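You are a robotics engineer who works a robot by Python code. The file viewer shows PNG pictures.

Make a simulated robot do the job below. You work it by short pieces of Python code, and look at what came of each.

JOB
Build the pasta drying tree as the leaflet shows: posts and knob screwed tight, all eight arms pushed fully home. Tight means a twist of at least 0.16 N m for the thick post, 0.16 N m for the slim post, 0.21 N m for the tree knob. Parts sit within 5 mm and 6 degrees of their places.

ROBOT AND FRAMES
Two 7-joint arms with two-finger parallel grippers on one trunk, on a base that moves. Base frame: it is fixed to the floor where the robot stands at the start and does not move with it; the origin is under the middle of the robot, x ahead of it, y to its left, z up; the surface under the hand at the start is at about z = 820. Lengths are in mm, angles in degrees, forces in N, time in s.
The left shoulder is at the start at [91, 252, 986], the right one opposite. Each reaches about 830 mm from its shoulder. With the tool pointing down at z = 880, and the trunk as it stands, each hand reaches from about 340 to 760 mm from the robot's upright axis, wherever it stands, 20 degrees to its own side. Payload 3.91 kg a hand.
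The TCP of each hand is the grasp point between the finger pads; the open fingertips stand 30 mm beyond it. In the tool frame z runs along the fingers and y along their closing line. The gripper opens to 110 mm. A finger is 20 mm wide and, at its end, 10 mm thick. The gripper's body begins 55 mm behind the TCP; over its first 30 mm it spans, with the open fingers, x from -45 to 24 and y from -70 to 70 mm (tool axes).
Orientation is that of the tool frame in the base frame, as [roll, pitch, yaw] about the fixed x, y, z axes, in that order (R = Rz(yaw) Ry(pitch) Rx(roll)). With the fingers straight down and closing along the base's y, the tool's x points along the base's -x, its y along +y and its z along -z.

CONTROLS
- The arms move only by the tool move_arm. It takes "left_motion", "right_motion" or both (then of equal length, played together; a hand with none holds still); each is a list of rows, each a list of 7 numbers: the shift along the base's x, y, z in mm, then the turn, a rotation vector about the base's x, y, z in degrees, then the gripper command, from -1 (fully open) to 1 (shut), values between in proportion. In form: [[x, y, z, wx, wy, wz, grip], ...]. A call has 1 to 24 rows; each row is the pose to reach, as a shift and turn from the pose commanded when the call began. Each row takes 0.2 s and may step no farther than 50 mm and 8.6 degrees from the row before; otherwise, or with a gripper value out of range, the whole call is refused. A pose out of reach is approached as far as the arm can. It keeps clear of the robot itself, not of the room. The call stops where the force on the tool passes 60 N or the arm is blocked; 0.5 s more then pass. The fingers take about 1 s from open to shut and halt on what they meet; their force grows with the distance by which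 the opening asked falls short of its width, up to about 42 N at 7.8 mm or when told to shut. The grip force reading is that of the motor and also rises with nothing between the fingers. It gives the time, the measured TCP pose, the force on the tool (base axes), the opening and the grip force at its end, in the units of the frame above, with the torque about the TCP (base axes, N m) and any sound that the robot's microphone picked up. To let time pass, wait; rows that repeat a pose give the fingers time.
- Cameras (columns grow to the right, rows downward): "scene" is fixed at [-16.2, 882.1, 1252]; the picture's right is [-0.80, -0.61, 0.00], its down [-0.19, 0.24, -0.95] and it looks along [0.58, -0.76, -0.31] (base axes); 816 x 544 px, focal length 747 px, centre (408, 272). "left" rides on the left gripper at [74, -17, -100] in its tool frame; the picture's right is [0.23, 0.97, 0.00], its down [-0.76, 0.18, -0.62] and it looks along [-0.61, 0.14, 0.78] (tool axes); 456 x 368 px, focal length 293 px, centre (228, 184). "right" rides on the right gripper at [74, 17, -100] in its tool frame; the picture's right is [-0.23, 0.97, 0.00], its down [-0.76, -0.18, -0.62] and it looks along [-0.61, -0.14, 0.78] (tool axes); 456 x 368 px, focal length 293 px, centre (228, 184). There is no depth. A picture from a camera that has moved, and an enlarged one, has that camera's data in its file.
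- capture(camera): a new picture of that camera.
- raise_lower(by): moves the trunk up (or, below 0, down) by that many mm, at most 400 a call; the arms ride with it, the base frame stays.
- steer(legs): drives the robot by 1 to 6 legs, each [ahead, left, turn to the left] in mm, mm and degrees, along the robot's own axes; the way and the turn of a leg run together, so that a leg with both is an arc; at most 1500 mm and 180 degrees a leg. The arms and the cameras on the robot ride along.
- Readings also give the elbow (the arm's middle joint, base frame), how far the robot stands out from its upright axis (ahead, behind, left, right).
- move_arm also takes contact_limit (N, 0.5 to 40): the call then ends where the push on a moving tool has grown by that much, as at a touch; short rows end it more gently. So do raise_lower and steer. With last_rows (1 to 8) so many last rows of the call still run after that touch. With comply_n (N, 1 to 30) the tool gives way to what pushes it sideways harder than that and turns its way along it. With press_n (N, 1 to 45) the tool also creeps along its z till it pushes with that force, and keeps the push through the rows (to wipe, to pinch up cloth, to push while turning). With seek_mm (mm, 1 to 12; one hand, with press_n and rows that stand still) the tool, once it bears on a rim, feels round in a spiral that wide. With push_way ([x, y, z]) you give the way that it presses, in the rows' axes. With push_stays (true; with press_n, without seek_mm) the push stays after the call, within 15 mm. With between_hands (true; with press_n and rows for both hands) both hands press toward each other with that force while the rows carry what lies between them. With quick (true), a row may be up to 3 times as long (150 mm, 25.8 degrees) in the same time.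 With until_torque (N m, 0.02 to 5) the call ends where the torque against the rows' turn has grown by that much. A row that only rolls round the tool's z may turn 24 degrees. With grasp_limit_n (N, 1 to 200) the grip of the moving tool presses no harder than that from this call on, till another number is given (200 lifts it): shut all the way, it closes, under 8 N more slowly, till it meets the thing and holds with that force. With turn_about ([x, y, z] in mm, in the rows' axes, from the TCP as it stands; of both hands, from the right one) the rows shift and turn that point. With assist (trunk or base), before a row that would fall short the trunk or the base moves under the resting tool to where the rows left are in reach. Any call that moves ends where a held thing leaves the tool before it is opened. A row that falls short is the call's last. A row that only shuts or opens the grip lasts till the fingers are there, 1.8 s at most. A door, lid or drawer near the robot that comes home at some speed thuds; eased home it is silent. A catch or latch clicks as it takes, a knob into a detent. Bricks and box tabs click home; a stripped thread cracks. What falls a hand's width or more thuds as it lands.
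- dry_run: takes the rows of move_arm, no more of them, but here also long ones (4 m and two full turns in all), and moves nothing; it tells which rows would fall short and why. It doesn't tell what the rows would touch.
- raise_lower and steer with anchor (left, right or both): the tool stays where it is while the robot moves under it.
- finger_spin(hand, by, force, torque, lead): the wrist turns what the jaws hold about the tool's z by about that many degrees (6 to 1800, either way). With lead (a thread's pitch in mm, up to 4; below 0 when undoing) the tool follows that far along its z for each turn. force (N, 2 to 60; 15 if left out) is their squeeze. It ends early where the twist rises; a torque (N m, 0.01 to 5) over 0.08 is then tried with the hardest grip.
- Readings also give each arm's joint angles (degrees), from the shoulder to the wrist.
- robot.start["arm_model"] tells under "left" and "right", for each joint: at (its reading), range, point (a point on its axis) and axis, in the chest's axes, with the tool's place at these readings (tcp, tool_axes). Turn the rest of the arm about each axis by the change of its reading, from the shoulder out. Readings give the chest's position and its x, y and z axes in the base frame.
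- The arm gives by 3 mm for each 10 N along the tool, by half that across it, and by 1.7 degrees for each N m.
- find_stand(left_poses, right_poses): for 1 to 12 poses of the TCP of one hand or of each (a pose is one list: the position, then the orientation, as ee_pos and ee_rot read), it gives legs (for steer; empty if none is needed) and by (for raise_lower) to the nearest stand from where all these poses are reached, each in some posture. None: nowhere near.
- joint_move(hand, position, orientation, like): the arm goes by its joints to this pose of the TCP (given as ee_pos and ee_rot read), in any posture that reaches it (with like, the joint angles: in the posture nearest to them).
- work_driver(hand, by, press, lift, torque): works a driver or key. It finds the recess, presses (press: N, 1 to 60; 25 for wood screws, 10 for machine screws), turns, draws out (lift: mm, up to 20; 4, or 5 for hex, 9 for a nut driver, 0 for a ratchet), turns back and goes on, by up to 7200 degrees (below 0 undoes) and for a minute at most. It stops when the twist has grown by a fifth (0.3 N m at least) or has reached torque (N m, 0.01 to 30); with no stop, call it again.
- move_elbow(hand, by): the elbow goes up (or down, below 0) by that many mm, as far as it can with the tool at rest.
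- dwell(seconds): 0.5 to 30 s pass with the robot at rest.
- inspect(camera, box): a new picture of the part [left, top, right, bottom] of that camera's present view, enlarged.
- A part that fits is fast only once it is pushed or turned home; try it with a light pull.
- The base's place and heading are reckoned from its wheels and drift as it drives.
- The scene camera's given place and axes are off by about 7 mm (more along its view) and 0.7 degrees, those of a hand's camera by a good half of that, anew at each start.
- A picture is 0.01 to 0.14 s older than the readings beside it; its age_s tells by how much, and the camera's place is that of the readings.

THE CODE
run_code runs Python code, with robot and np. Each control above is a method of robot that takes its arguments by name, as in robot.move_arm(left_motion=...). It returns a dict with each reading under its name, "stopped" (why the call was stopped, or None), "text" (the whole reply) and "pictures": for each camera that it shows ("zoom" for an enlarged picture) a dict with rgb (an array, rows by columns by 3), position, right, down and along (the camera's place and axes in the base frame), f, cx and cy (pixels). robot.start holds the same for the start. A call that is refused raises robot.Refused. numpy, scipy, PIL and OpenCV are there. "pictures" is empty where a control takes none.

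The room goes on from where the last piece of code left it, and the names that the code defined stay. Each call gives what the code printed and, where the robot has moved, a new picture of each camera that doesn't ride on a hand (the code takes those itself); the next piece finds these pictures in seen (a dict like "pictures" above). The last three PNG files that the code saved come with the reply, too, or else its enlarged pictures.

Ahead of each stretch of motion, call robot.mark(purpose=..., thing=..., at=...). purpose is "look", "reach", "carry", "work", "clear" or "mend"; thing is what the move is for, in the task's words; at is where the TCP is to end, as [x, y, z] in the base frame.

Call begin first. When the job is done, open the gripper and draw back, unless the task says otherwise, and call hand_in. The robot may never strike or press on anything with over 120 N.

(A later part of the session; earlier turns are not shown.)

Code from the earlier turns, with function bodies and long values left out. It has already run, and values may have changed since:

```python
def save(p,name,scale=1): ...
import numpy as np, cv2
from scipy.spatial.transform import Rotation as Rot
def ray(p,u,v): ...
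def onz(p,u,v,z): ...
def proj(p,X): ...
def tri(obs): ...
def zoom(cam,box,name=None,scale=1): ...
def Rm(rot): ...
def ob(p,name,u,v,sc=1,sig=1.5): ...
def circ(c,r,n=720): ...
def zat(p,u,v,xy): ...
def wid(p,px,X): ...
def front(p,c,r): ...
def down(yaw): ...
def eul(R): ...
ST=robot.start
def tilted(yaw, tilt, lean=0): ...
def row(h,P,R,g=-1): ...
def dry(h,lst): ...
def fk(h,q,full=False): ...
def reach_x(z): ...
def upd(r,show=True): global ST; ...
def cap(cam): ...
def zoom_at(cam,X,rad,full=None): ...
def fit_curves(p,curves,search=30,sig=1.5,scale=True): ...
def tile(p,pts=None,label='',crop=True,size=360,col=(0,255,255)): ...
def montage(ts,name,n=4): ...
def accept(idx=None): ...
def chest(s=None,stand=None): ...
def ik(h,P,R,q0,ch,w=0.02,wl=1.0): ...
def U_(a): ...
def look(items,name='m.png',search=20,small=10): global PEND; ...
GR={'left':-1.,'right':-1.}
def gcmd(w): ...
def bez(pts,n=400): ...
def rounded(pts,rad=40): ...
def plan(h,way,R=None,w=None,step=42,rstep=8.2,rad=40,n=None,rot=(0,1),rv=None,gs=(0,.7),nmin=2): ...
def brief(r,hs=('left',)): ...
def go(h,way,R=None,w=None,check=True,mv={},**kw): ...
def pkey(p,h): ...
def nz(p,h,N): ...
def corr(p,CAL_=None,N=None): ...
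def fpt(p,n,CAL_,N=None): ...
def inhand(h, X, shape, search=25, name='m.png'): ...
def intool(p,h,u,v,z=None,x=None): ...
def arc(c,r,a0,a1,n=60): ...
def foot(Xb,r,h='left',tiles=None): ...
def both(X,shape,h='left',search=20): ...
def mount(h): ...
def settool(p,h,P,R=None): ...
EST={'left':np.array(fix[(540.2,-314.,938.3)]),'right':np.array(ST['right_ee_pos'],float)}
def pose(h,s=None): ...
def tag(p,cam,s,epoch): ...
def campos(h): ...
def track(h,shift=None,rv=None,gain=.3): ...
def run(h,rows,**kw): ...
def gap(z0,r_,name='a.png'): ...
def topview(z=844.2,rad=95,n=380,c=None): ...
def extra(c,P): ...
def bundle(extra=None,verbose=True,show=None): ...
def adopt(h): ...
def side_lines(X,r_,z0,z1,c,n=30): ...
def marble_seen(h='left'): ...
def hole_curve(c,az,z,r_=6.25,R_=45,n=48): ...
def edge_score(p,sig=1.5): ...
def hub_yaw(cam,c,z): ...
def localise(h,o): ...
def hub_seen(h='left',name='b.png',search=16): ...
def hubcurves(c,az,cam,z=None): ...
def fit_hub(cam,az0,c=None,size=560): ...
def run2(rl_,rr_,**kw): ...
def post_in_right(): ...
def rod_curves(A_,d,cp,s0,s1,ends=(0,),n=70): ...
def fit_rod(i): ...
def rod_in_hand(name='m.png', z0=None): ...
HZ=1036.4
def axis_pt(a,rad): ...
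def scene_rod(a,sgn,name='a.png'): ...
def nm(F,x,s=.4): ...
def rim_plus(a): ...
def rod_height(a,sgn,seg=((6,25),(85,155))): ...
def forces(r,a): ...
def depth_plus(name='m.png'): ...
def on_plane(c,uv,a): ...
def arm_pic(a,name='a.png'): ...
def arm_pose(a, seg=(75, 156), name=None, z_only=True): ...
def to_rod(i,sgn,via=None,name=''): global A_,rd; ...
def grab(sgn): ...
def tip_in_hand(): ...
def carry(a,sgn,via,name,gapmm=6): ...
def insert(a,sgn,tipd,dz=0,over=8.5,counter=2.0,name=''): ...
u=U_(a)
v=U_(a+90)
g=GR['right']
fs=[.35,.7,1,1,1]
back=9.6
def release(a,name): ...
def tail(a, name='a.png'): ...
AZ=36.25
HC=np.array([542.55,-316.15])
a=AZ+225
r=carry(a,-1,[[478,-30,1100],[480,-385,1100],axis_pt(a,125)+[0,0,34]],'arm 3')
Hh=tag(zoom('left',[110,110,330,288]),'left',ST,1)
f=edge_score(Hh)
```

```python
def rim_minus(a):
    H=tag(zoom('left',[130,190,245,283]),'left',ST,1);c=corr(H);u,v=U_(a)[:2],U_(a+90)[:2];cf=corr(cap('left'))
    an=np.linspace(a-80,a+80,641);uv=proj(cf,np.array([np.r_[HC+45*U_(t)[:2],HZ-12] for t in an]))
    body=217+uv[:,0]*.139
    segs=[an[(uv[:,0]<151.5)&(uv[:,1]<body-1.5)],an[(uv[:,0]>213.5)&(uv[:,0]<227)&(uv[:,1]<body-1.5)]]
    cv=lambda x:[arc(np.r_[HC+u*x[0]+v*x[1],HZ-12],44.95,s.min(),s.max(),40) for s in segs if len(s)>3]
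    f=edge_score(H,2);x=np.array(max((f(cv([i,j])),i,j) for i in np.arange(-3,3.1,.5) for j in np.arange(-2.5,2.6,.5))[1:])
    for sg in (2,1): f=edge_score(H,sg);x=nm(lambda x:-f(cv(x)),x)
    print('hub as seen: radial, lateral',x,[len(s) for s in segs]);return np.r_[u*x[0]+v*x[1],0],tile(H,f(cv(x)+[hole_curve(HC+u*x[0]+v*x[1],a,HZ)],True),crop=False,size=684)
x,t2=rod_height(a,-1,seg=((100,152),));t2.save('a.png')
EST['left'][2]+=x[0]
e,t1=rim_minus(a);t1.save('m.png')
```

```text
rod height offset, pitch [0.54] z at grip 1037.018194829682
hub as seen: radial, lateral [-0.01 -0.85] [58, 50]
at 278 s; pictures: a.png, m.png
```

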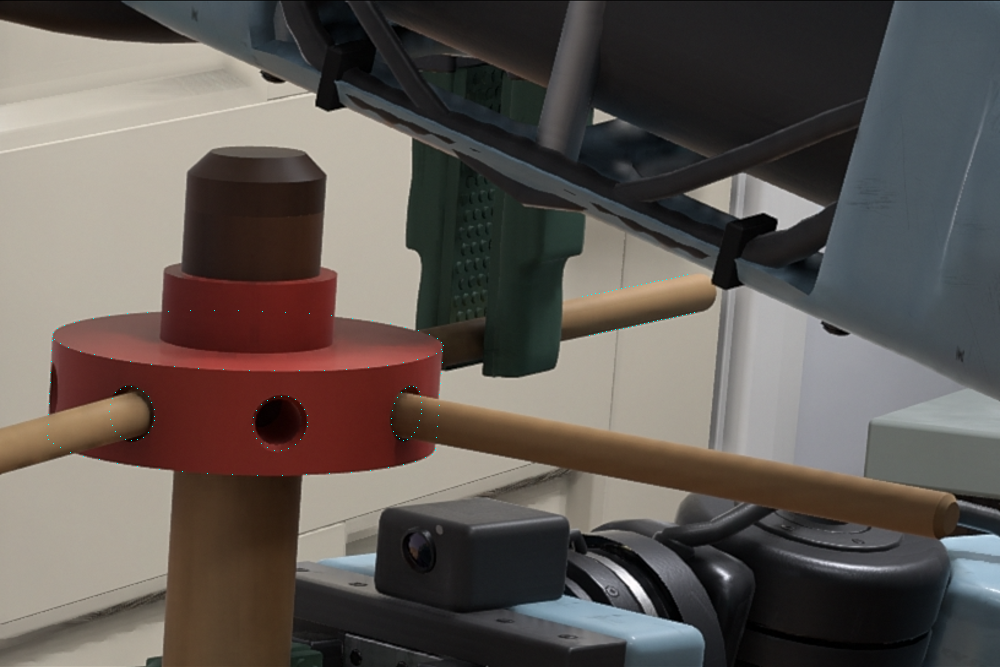

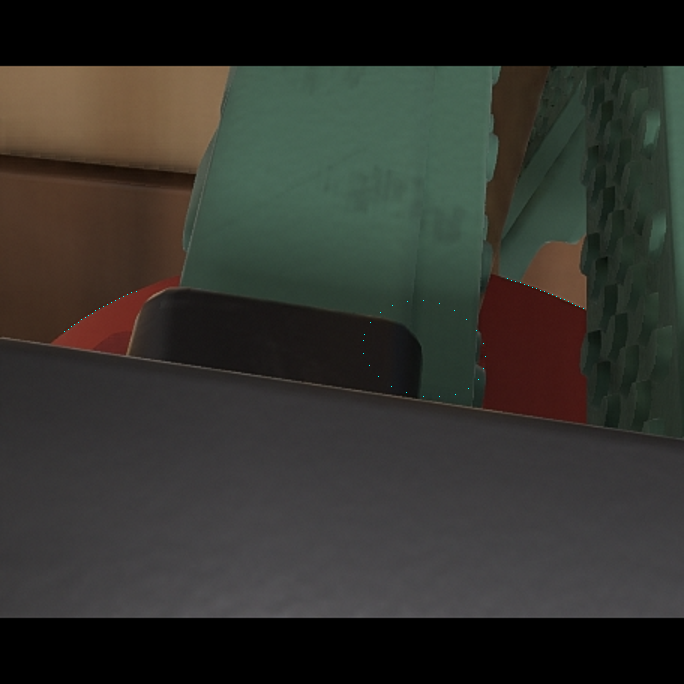

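```python
EST['left']-=e
def insert(a,sgn,tipd,over=5,name=''):
    p,R=pose('left');u=U_(a);v=U_(a+90);yaw=a if sgn>0 else a-180
    robot.mark(purpose='work',thing=name,at=[float(x) for x in axis_pt(a,20+tipd)])
    rv=np.degrees(Rot.from_matrix(down(yaw)@R.T).as_rotvec())
    d=axis_pt(a,20+tipd)-p;D=-(d@u);lat=d+u*D
    print('travel',round(D,1),'side',round(lat@v,2),'dz',round(lat[2],2),'turn',rv);assert np.linalg.norm(lat)<3.2
    ss=[1.5,4,7,11,16,21,D-5,D-2,D];fs=[.45,.8,1]
    rl_=[[float(x) for x in list(lat-u*s)+list(rv)]+[1.0] for s in ss]+[[float(x) for x in list(lat-u*(D+over*f))+list(rv+v*.11*over*f)]+[1.0] for f in fs]
    r=run('left',rl_);forces(r,a);return r
r=insert(a,-1,55,name='arm 3')
H=arm_pic(a);save(cap('left'),'l.png',2)
```

```text
travel 31.3 side -1.05 dz -0.62 turn [ 0.09 -0.06 -0.12]
t=280.1 left pos [531.3, -390.2, 1058.5] rot [-179.9, -0.3, -99.1] F [-3.2, -12.9, -0.1] T [-0.23, 0.04, 0.06] w 8.6 gf 42.2 q [134.  22. -88.  85. -76.  98. -12.] el [488.0, -88.1, 1195.1]
  >> left joints allow a turn about the tool's z of: [160.0, -190.0]
  est [ 531.53 -390.28 1057.68] innov [-1.24 -4.94  0.93] [-0.86  0.03 -0.35]
  left F (out,lat,up) [13.24 -1.2  -0.1 ] T [-0.   -0.23  0.06] | right F [-4.87  2.69 19.1 ] T [-0.01  0.04  0.15] | tcp (rad,lat,z) [74.9   0.15  1.1 ] right [542.4, -314.9, 955.5]
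at 280 s; pictures: scene, a.png, l.png
```

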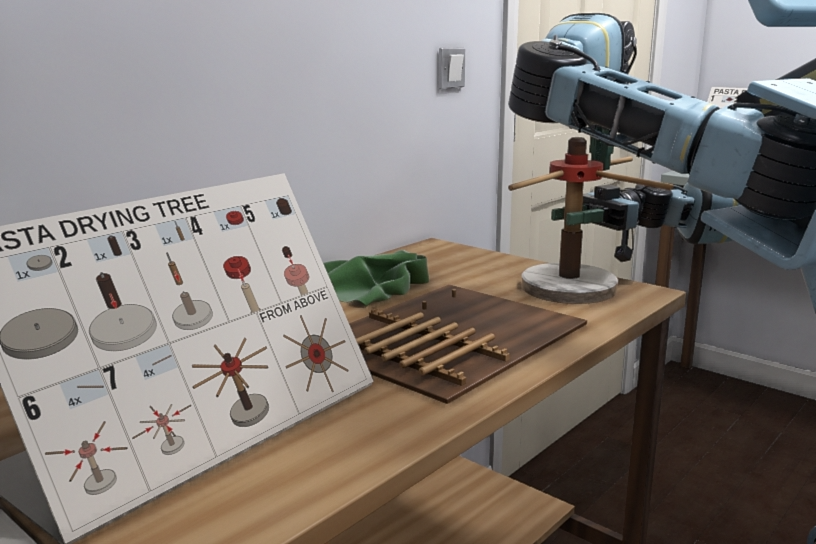

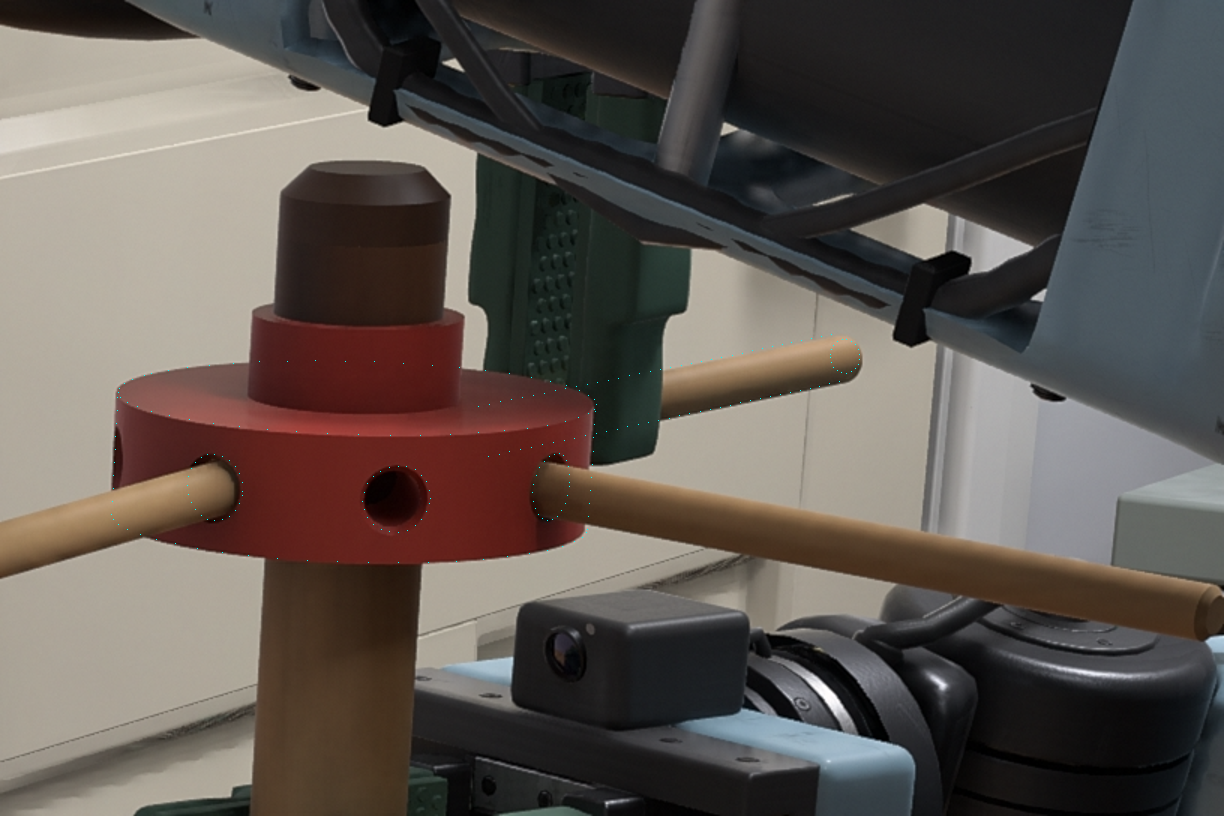

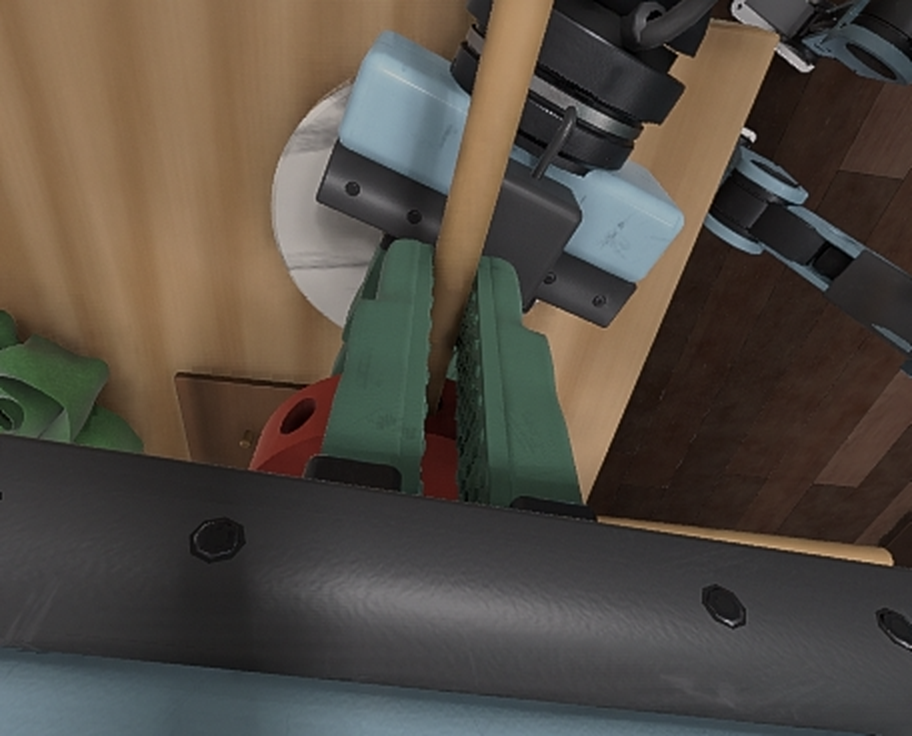

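```python
def release(a,name):
    p,R=pose('left');u=U_(a);v=U_(a+90);robot.mark(purpose='clear',thing=name,at=[float(x) for x in p+[0,0,45]])
    F=np.array(ST['left_ft_force'])@u;b=max(0,(F-4.5)/2.7);rw=[float(x) for x in list(u*b)+list(-v*.11*b)]
    r=run('left',[rw+[1.0],rw+[gcmd(26)]]);track('left');return r
release(a,'arm 3');montage([tail(a),tail(AZ+45),tail(AZ+135)],'a.png')
xh,th=fit_hub('scene',AZ)
p,R=pose('left')
r=to_rod(1,-1,via=[p+[0,0,50],[478,-325,1105]],name='arm 4')
```

```text
t=280.9 left pos [532.1, -387.4, 1057.9] rot [-179.9, 0.3, -98.5] F [0.7, 0.2, 0.7] T [0.01, -0.01, 0.0] w 25.4 gf 0.0 q [134.  22. -89.  85. -76.  98. -11.] el [489.8, -91.4, 1197.1]
  >> left joints allow a turn about the tool's z of: [160.0, -190.0]
  est [ 531.28 -388.   1057.71] innov [0.81 5.47 0.08] [ 0.95 -0.14  0.6 ]
arm 261.2 end radius 180.4 dz -6.0
arm 81.2 end radius 179.1 dz -6.0
arm 171.2 end radius 180.0 dz -6.2
scene hub lateral 0.04 -> [ 542.51 -316.17] z 1036.35 az 36.16
t=284.9 left pos [509.5, 114.9, 898.9] rot [179.8, 0.0, -94.1] F [-0.3, 0.3, -0.1] T [0.0, -0.04, 0.0] w 25.4 gf 0.0 q [ 127.  105. -100.  117.  -93.   89.  -59.] el [246.9, 266.4, 1097.2]
  >> left joints allow a turn about the tool's z of: [110.0, -230.0]
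  est [509.89 115.46 899.71] innov [-0.4  -1.16 -0.96] [ 0.01  0.2  -0.6 ]
rod 1 [-0.02  0.04  0.43] end [503.69  11.43 843.4 ] dir 86.54273234646337 ends seen [160]
at 285 s; pictures: scene, a.png, b.png
```

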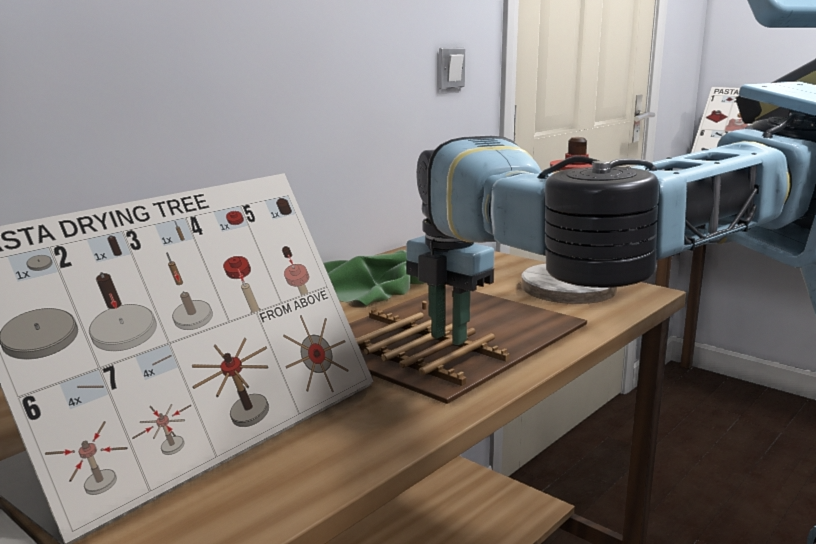

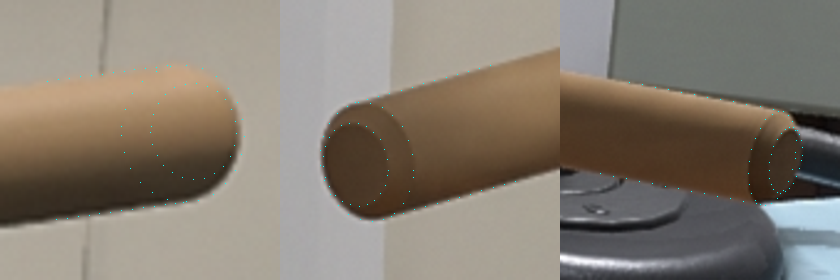

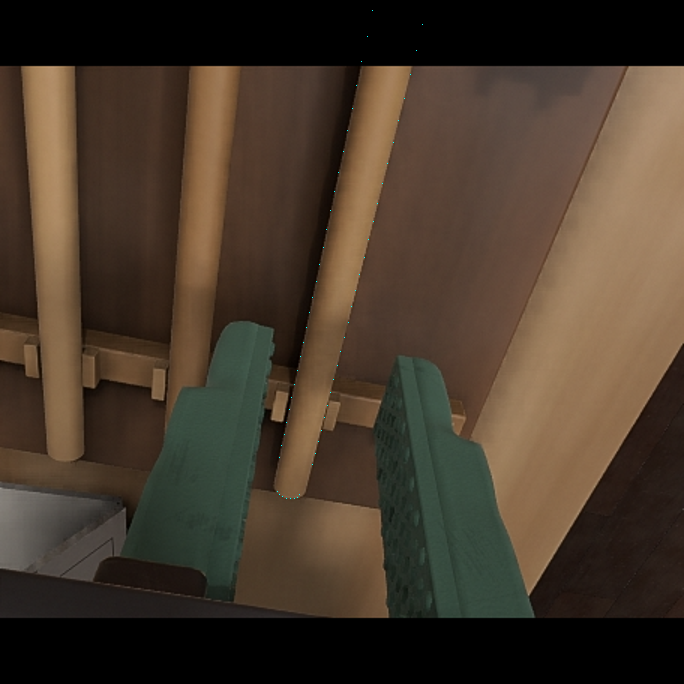

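```python
grab(-1)
a=AZ+315
r=carry(a,-1,[[545,0,1102],axis_pt(a,125)+[0,0,36]],'arm 4');forces(r,a)
x,t2=rod_height(a,-1,seg=((90,152),));t2.save('a.png')
EST['left'][2]+=x[0]
e,t1=rim_minus(a);t1.save('m.png')
```

```text
t=286.5 left pos [510.6, 116.0, 864.9] rot [179.9, -0.1, -93.0] F [-0.2, -0.8, -0.6] T [0.02, 0.0, -0.01] w 8.6 gf 41.9 q [ 124.  104. -104.  116.  -95.   82.  -58.] el [246.3, 264.6, 1097.7]
  >> left joints allow a turn about the tool's z of: [110.0, -230.0]
  est [510.18 116.17 864.44] innov [ 0.5  -0.23  0.14] [-0.09  0.11  0.46]
t=290.8 left pos [648.4, -333.0, 1057.8] rot [-180.0, -0.2, -8.7] F [-0.1, -0.7, -1.3] T [-0.01, -0.01, -0.03] w 8.6 gf 41.7 q [135.  25. -93.  66. -78.  99.  56.] el [490.7, -74.4, 1193.4]
  >> left joints allow a turn about the tool's z of: [220.0, -120.0]
  est [ 647.32 -332.49 1057.56] innov [ 0.01 -0.71  0.54] [-0.03 -0.2   0.05]
  left F (out,lat,up) [ 0.01 -0.71 -1.3 ] T [-0.01 -0.01 -0.03] | right F [ 0.52  1.9  19.5 ] T [0.03 0.09 0.02] | tcp (rad,lat,z) [107.18  -0.55   0.4 ] right [542.3, -315.3, 955.4]
rod height offset, pitch [0.59] z at grip 1037.1548581083619
hub as seen: radial, lateral [0.27 0.21] [61, 50]
at 291 s; pictures: scene, a.png, m.png
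```

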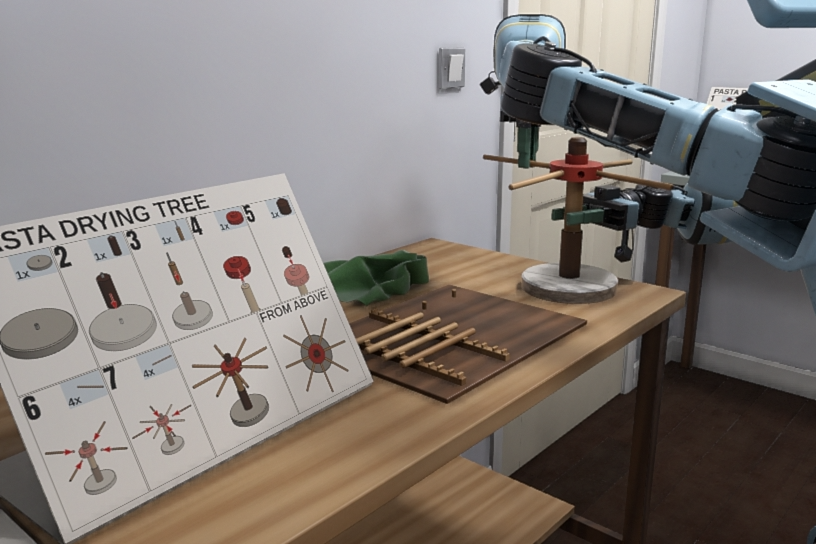

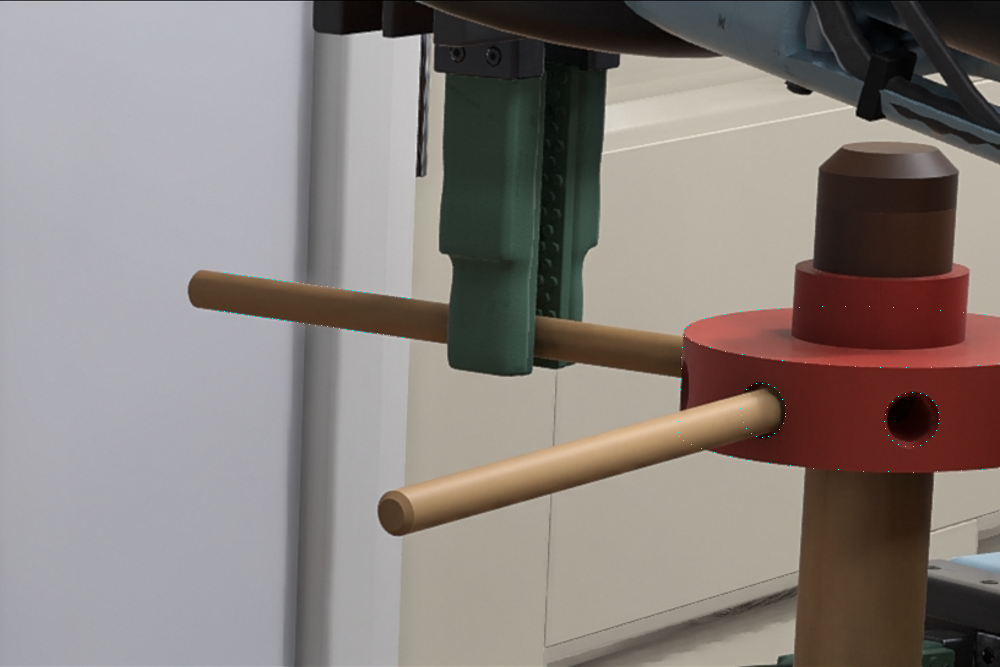

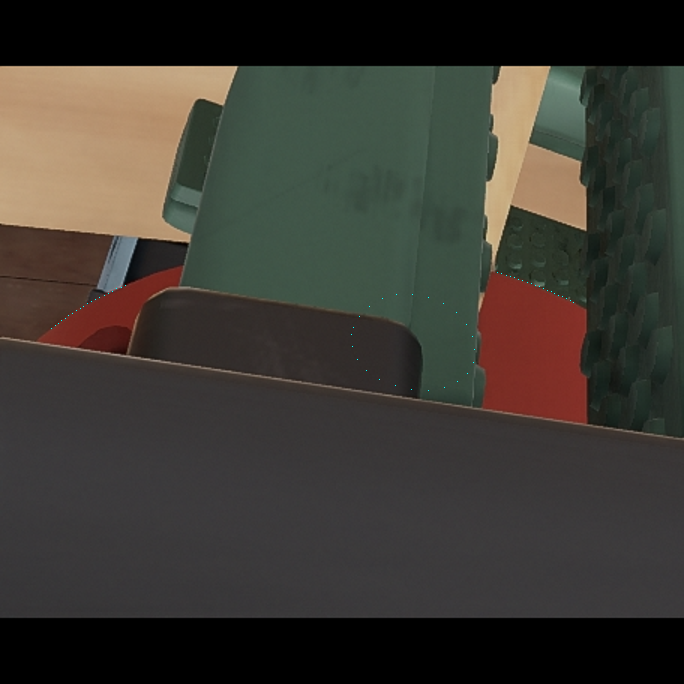

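```python
def home_ok(r,a):
    rad=(np.array(r['left_ee_pos'])-np.r_[HC,0])@U_(a);F=np.array(r['left_ft_force'])@U_(a)
    assert r['stopped'] is None and 72<rad<78 and 4.5<F<18,(rad,F)
EST['left']-=e
r=insert(a,-1,55,over=4.2,name='arm 4');home_ok(r,a)
release(a,'arm 4');montage([tail(AZ+k) for k in (315,45,135,225)],'a.png')
xh,th=fit_hub('scene',AZ)
r=to_rod(5,1,name='arm 5')
```

```text
travel 30.8 side 0.43 dz -0.75 turn [ 0.02  0.1  -0.02]
t=293.3 left pos [616.9, -326.1, 1057.7] rot [179.9, 0.1, -8.4] F [9.0, -3.4, 0.2] T [-0.08, -0.2, 0.05] w 8.6 gf 42.7 q [135.  29. -92.  76. -77.  98.  63.] el [489.1, -46.8, 1195.8]
  >> left joints allow a turn about the tool's z of: [230.0, -110.0]
  est [ 616.1  -326.75 1057.43] innov [3.58 0.56 0.08] [-0.15 -0.34  0.35]
  left F (out,lat,up) [ 9.41 -1.99  0.2 ] T [-0.05 -0.21  0.05] | right F [-2.65  2.12 20.9 ] T [ 0.03  0.04 -0.03] | tcp (rad,lat,z) [75.    1.48  0.3 ] right [542.1, -315.2, 955.4]
t=294.0 left pos [613.8, -327.0, 1057.1] rot [-179.8, 0.3, -9.0] F [-0.4, -0.2, 0.1] T [-0.01, 0.01, 0.05] w 25.7 gf 0.1 q [135.  28. -92.  76. -77.  99.  62.] el [490.8, -51.9, 1195.3]
  >> left joints allow a turn about the tool's z of: [230.0, -110.0]
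  est [ 613.28 -326.95 1057.37] innov [-4.63  0.27 -0.19] [ 0.36  0.35 -0.6 ]
arm 351.2 end radius 180.8 dz -5.8
arm 81.2 end radius 179.1 dz -6.1
arm 171.2 end radius 180.2 dz -6.1
arm 261.2 end radius 180.3 dz -5.9
scene hub lateral -0.1 -> [ 542.64 -316.11] z 1036.33 az 36.38
t=297.6 left pos [643.6, 56.5, 898.8] rot [179.7, 0.1, -93.2] F [0.4, 0.9, 0.2] T [0.0, 0.0, 0.05] w 25.7 gf 0.0 q [123.  80. -99.  91. -89.  86. -59.] el [374.1, 205.7, 1116.4]
  >> left joints allow a turn about the tool's z of: [110.0, -230.0]
  est [642.1   56.23 899.75] innov [ 1.82 -0.56 -0.83] [0.12 0.29 0.3 ]
rod 5 [1.29 0.08 2.31] end [637.14   3.87 843.4 ] dir 86.58483124065494 ends seen [0]
at 298 s; pictures: scene, a.png, b.png
```

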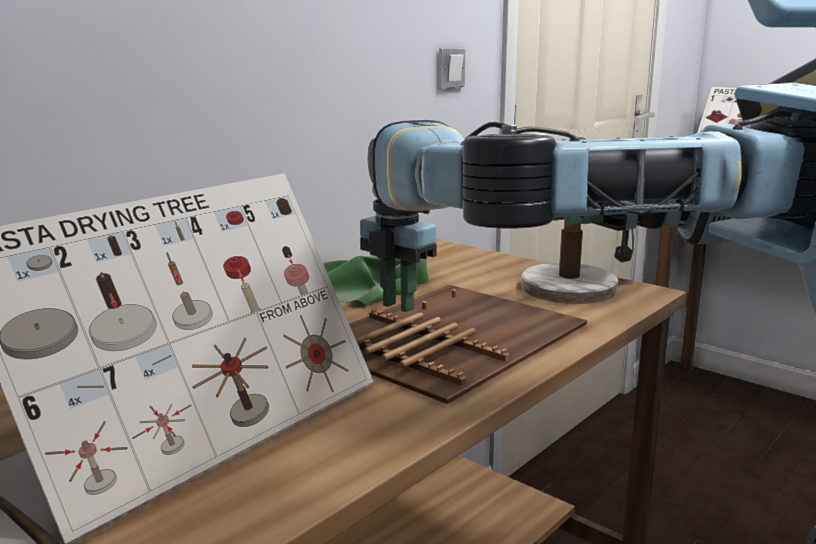

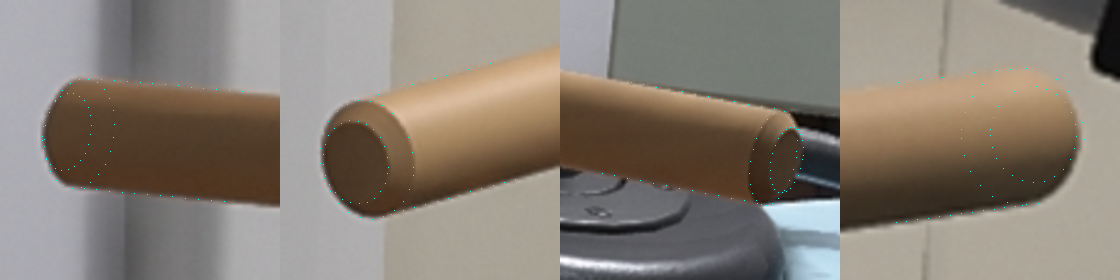

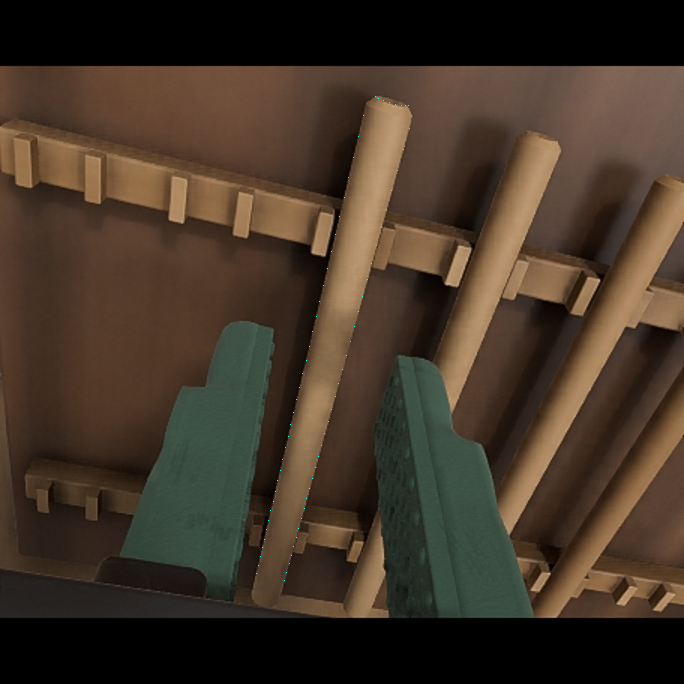

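```python
AZ=36.3;HC=np.array([542.6,-316.13])
grab(1);tp,t0=tip_in_hand()
a=AZ
r=carry(a,1,[[645,-35,1095],axis_pt(a,128)+[0,0,28]],'arm 5',gapmm=5);forces(r,a)
e,t1=rim_plus(a);montage([t0,t1],'m.png');EST['left']-=e
x,t2=rod_height(a,1,seg=((8,38),(75,150)));t2.save('a.png')
```

```text
t=299.4 left pos [642.1, 58.4, 864.1] rot [-179.6, 0.1, -93.2] F [0.4, 0.0, -1.0] T [0.02, 0.04, -0.02] w 8.6 gf 41.9 q [ 119.   80. -100.   91.  -90.   80.  -59.] el [374.6, 204.9, 1106.5]
  >> left joints allow a turn about the tool's z of: [110.0, -230.0]
  est [640.71  58.67 864.24] innov [ 0.99 -0.35 -0.53] [ 0.08 -0.41  0.21]
tip in tool [54.13  0.11]
t=302.7 left pos [627.2, -254.2, 1057.1] rot [180.0, 0.0, -143.6] F [0.6, 0.5, 0.1] T [-0.02, 0.02, 0.03] w 8.6 gf 41.9 q [134.  40. -90.  83. -80. 101. -76.] el [488.5, 13.3, 1181.9]
  >> left joints allow a turn about the tool's z of: [90.0, -250.0]
  est [ 627.19 -254.03 1057.26] innov [-0.11 -0.19 -0.46] [0.  0.  0.1]
  left F (out,lat,up) [0.78 0.05 0.1 ] T [-0.    0.03  0.03] | right F [ 1.11  0.67 20.2 ] T [0.1  0.04 0.04] | tcp (rad,lat,z) [104.84  -0.17  -0.3 ] right [542.2, -315.3, 955.4]
hub as seen: radial, lateral [-0.29  0.1 ]
rod height offset, pitch [ 1.01 -0.19] z at grip 1037.273064720154
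at 303 s; pictures: scene, m.png, a.png
```

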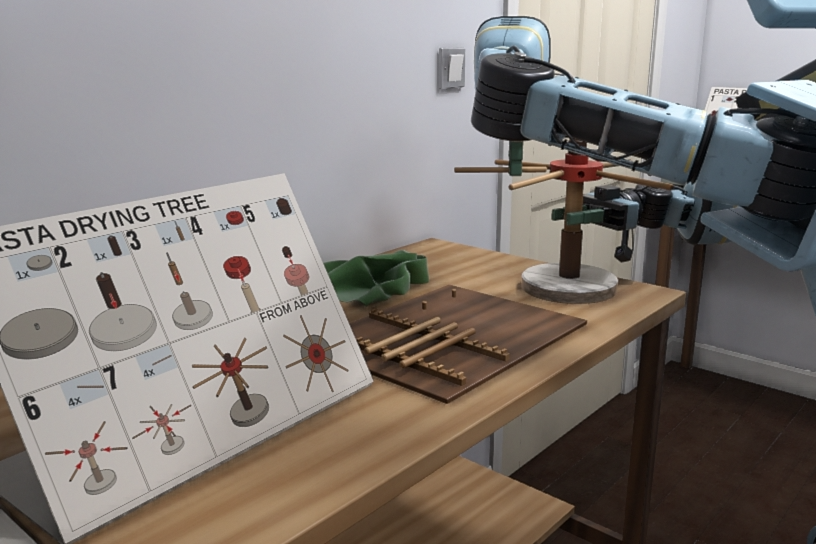

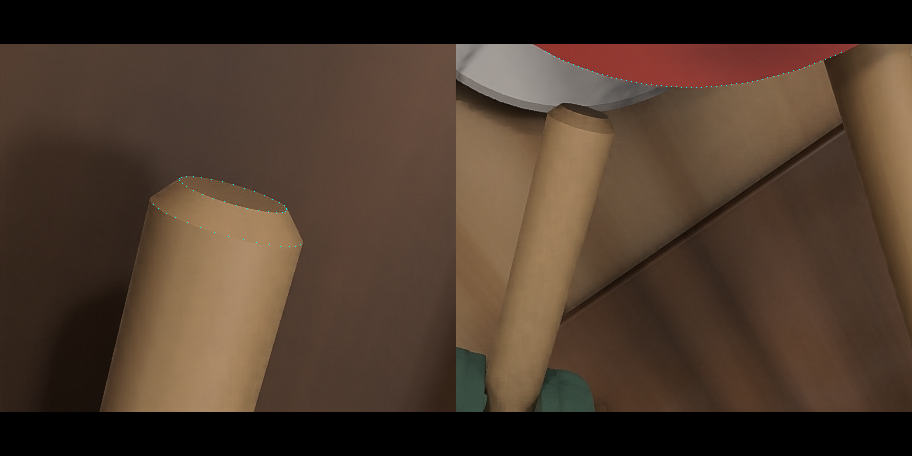

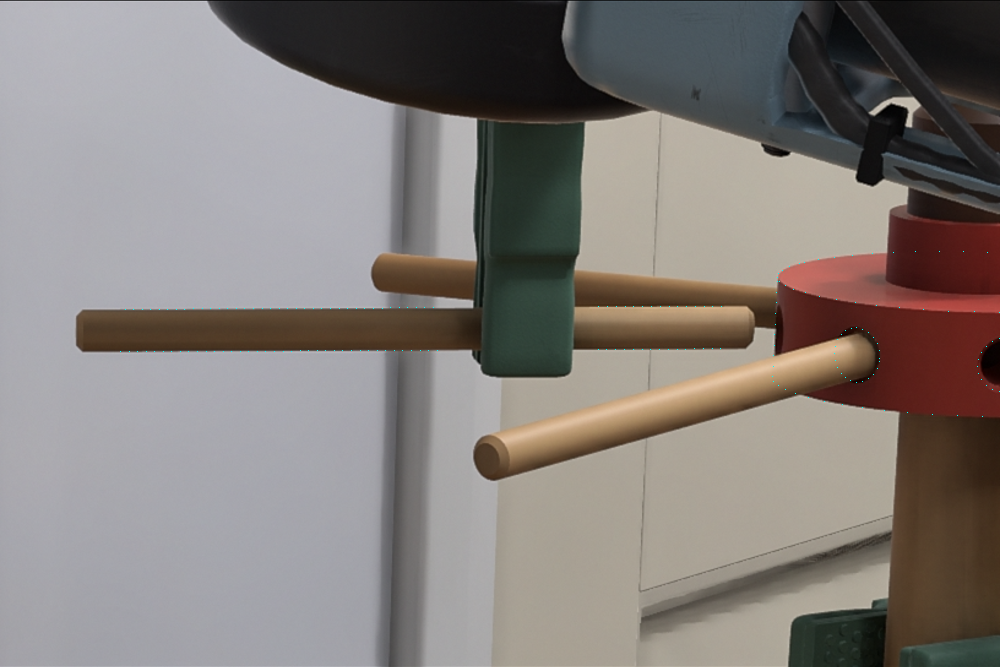

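```python
EST['left'][2]+=x[0]
r=insert(a,1,tp[0],over=4.2,name='arm 5');home_ok(r,a);depth_plus()
release(a,'arm 5');montage([tail(AZ+k) for k in (0,315,45,135)],'a.png')
r=to_rod(4,1,name='arm 6')
```

```text
travel 31.1 side 0.13 dz -0.87 turn [-0.   -0.   -0.05]
t=305.3 left pos [602.7, -272.6, 1056.4] rot [180.0, 0.1, -143.2] F [9.7, 6.2, 2.2] T [0.04, -0.13, 0.05] w 8.6 gf 42.2 q [134.  38. -89.  88. -79. 101. -70.] el [487.0, 7.9, 1182.7]
  >> left joints allow a turn about the tool's z of: [100.0, -260.0]
  est [ 602.38 -272.58 1057.18] innov [ 3.42  2.15 -0.75] [ 0.33 -0.45  0.5 ]
  left F (out,lat,up) [11.49 -0.75  2.2 ] T [-0.04 -0.13  0.05] | right F [-1.95  0.56 20.5 ] T [ 0.05 -0.01 -0.01] | tcp (rad,lat,z) [74.21 -0.5  -1.  ] right [542.1, -315.4, 955.4]
hub centre in tool [74.03  0.42 -0.39] depth 25.965279443969735
t=306.2 left pos [600.1, -272.2, 1056.3] rot [-179.9, -0.1, -143.7] F [0.4, -1.2, -0.1] T [0.01, 0.0, -0.02] w 25.3 gf 0.0 q [134.  38. -89.  88. -78. 101. -70.] el [488.8, 7.1, 1181.9]
  >> left joints allow a turn about the tool's z of: [100.0, -260.0]
  est [ 600.19 -271.54 1056.8 ] innov [-4.28 -1.64 -1.26] [-0.37  0.33 -0.5 ]
arm 36.3 end radius 179.9 dz -5.8
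arm 351.3 end radius 180.5 dz -5.8
arm 81.3 end radius 179.1 dz -6.0
arm 171.3 end radius 180.1 dz -6.2
t=309.6 left pos [610.0, 57.7, 901.7] rot [179.8, -0.3, -93.7] F [0.5, 0.0, 0.6] T [0.01, -0.01, -0.01] w 25.3 gf 0.1 q [123.  85. -98. 100. -90.  86. -56.] el [353.5, 221.4, 1108.8]
  >> left joints allow a turn about the tool's z of: [110.0, -220.0]
  est [608.8   57.71 900.4 ] innov [1.79 0.7  1.33] [-0.29  0.22 -0.2 ]
rod 4 [1.62 0.   1.3 ] end [603.36   4.   843.4 ] dir 86.50105590675727 ends seen [0]
at 310 s; pictures: scene, m.png, a.png, b.png
```

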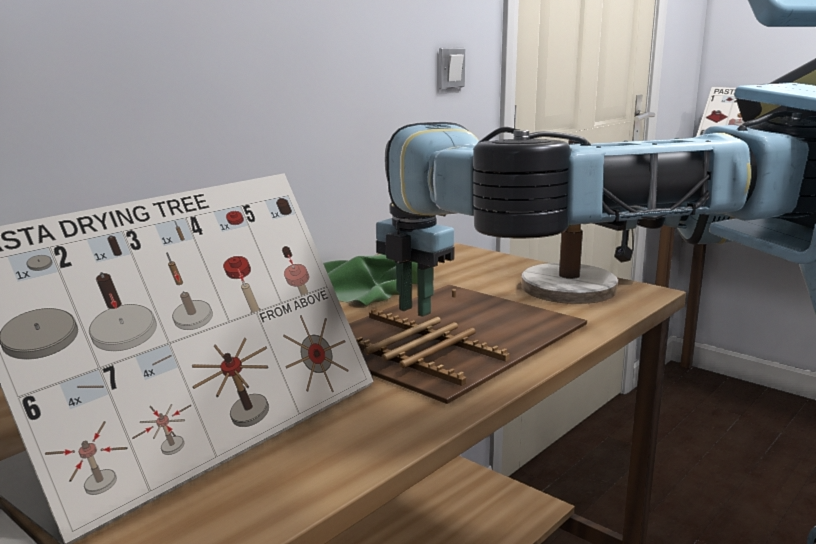

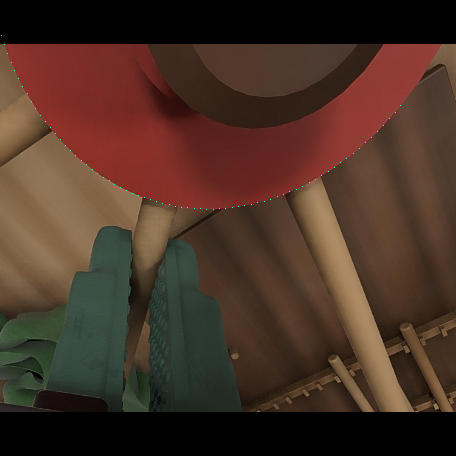

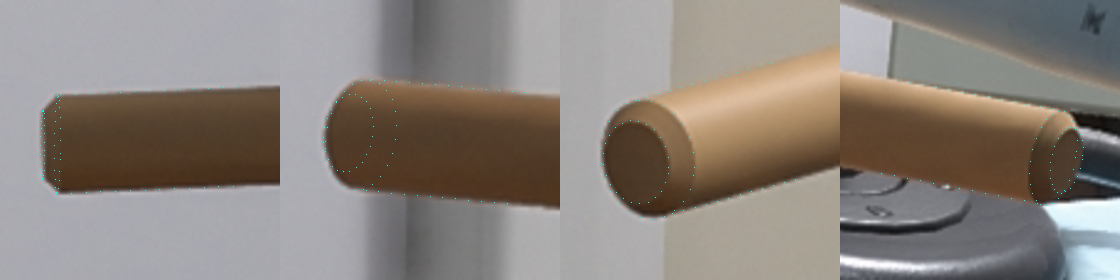

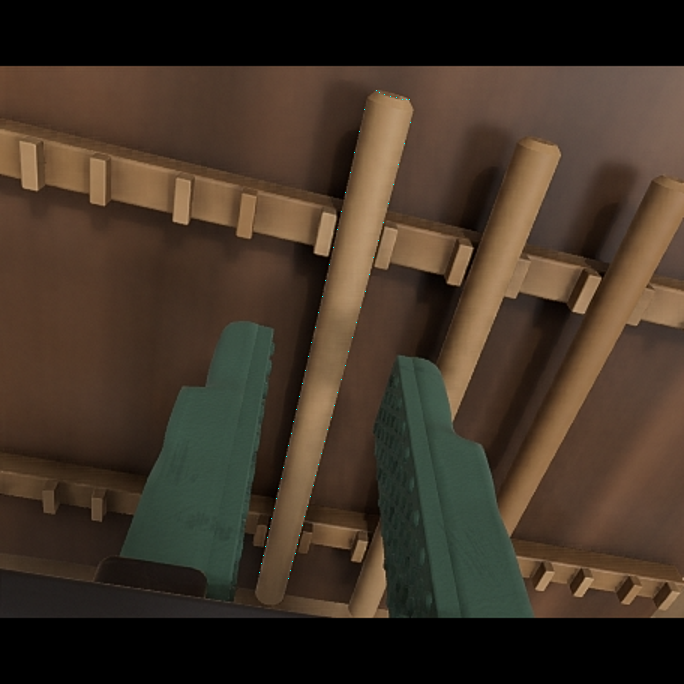

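```python
grab(1);tp,t0=tip_in_hand()
a=AZ+90
r=carry(a,1,[[560,-20,1095],axis_pt(a,128)+[0,0,28]],'arm 6',gapmm=5);forces(r,a)
e,t1=rim_plus(a);montage([t0,t1],'m.png');EST['left']-=e
x,t2=rod_height(a,1,seg=((80,150),));t2.save('a.png')
```

```text
t=311.3 left pos [607.6, 60.1, 864.0] rot [179.9, -0.3, -93.2] F [1.0, -0.3, -0.1] T [0.0, -0.01, -0.04] w 8.8 gf 42.0 q [ 119.   85. -100.  100.  -91.   80.  -55.] el [349.2, 221.4, 1107.4]
  >> left joints allow a turn about the tool's z of: [110.0, -220.0]
  est [606.72  58.9  864.36] innov [ 0.03  0.01 -0.14] [-0.29  0.12  0.3 ]
tip in tool [53.71  0.11]
t=314.8 left pos [480.2, -232.0, 1058.1] rot [179.9, 0.1, -53.8] F [-0.7, 0.5, 0.1] T [-0.01, 0.02, -0.04] w 8.8 gf 42.1 q [142.  50. -92. 117. -70.  96.  38.] el [461.9, 71.0, 1202.9]
  >> left joints allow a turn about the tool's z of: [210.0, -140.0]
  est [ 480.24 -231.65 1057.4 ] innov [-0.67 -0.49  0.  ] [ 0.02  0.14 -0.1 ]
  left F (out,lat,up) [0.82 0.27 0.1 ] T [ 0.02 -0.   -0.04] | right F [ 0.67 -1.11 20.3 ] T [ 0.03 -0.11 -0.01] | tcp (rad,lat,z) [104.74   0.48   0.7 ] right [542.2, -315.3, 955.3]
hub as seen: radial, lateral [ 1.13 -0.03]
rod height offset, pitch [-0.18] z at grip 1036.2167365267933
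at 315 s; pictures: scene, m.png, a.png
```

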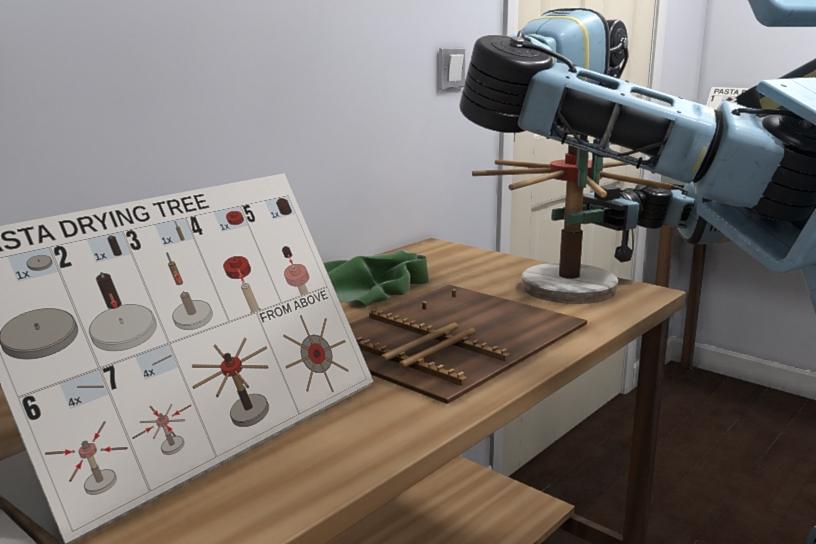

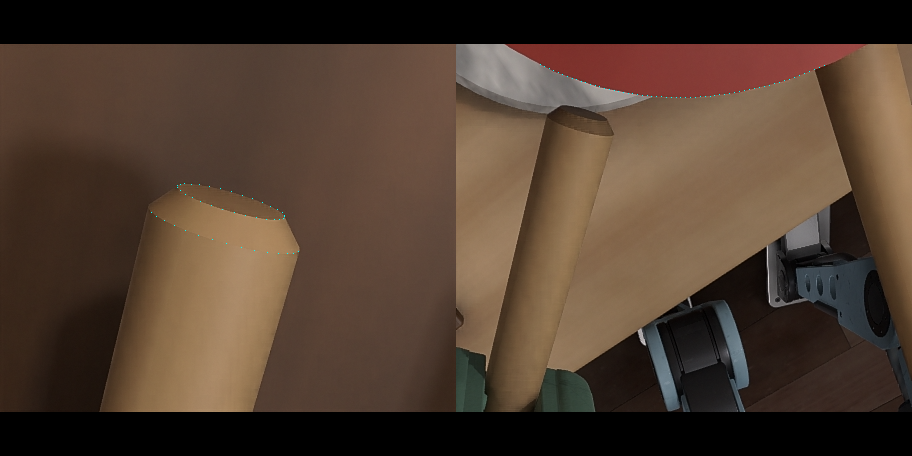

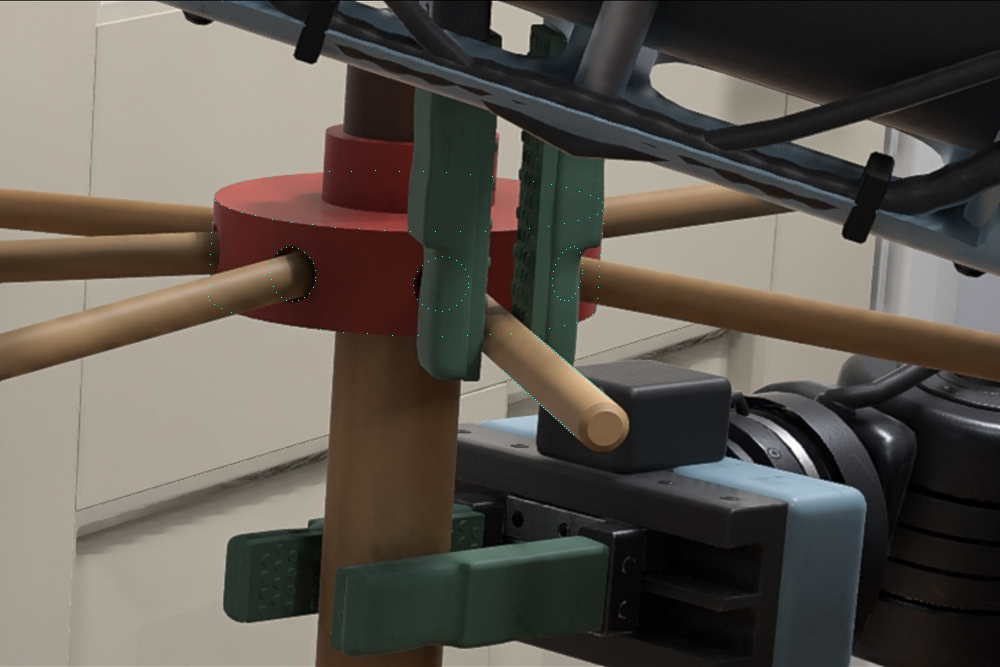

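```python
EST['left'][2]+=x[0]*.5
r=insert(a,1,tp[0],over=4.2,name='arm 6');home_ok(r,a);depth_plus()
release(a,'arm 6');montage([tail(AZ+k) for k in (90,0,315,45)],'a.png')
r=to_rod(2,-1,name='arm 7')
```

```text
travel 30.2 side -0.28 dz 0.09 turn [-0.01 -0.07  0.05]
t=317.3 left pos [500.7, -256.2, 1056.2] rot [-180.0, 0.1, -53.9] F [-4.8, 6.2, 0.8] T [0.14, 0.08, 0.0] w 8.8 gf 41.8 q [140.  45. -92. 111. -71.  96.  36.] el [474.1, 45.2, 1203.4]
  >> left joints allow a turn about the tool's z of: [210.0, -140.0]
  est [ 500.89 -256.55 1057.21] innov [-1.84  3.55 -0.63] [ 0.45  0.33 -0.2 ]
  left F (out,lat,up) [7.84 0.2  0.8 ] T [-0.02 -0.16  0.  ] | right F [-1.23 -1.33 17.7 ] T [-0.08 -0.24  0.08] | tcp (rad,lat,z) [73.1  -1.71 -1.2 ] right [542.4, -315.5, 955.3]
hub centre in tool [73.54 -0.02  0.84] depth 26.463199131184595
t=318.0 left pos [501.0, -257.6, 1057.8] rot [-180.0, 0.1, -53.9] F [-0.4, -0.8, 0.0] T [0.0, -0.01, 0.01] w 25.2 gf 0.0 q [140.  45. -92. 111. -71.  96.  36.] el [472.2, 45.4, 1202.5]
  >> left joints allow a turn about the tool's z of: [210.0, -140.0]
  est [ 500.29 -258.31 1057.45] innov [ 0.42 -2.76  0.8 ] [-0.11 -0.08 -0.  ]
arm 126.3 end radius 179.2 dz -6.2
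arm 36.3 end radius 179.8 dz -5.7
arm 351.3 end radius 180.5 dz -5.7
arm 81.3 end radius 178.9 dz -6.1
t=321.5 left pos [544.0, 116.0, 898.8] rot [-180.0, -0.3, -93.1] F [0.4, -1.0, 0.6] T [-0.04, 0.01, 0.02] w 25.2 gf 0.0 q [ 132.  100. -105.  110.  -93.   89.  -60.] el [272.9, 258.7, 1097.7]
  >> left joints allow a turn about the tool's z of: [110.0, -230.0]
  est [543.82 114.62 899.64] innov [ 0.37  1.05 -1.19] [-0.3   0.02  0.4 ]
rod 2 [-0.03  0.11  1.53] end [537.53  11.02 843.4 ] dir 86.6129492134988 ends seen [160]
at 321 s; pictures: scene, m.png, a.png, b.png
```

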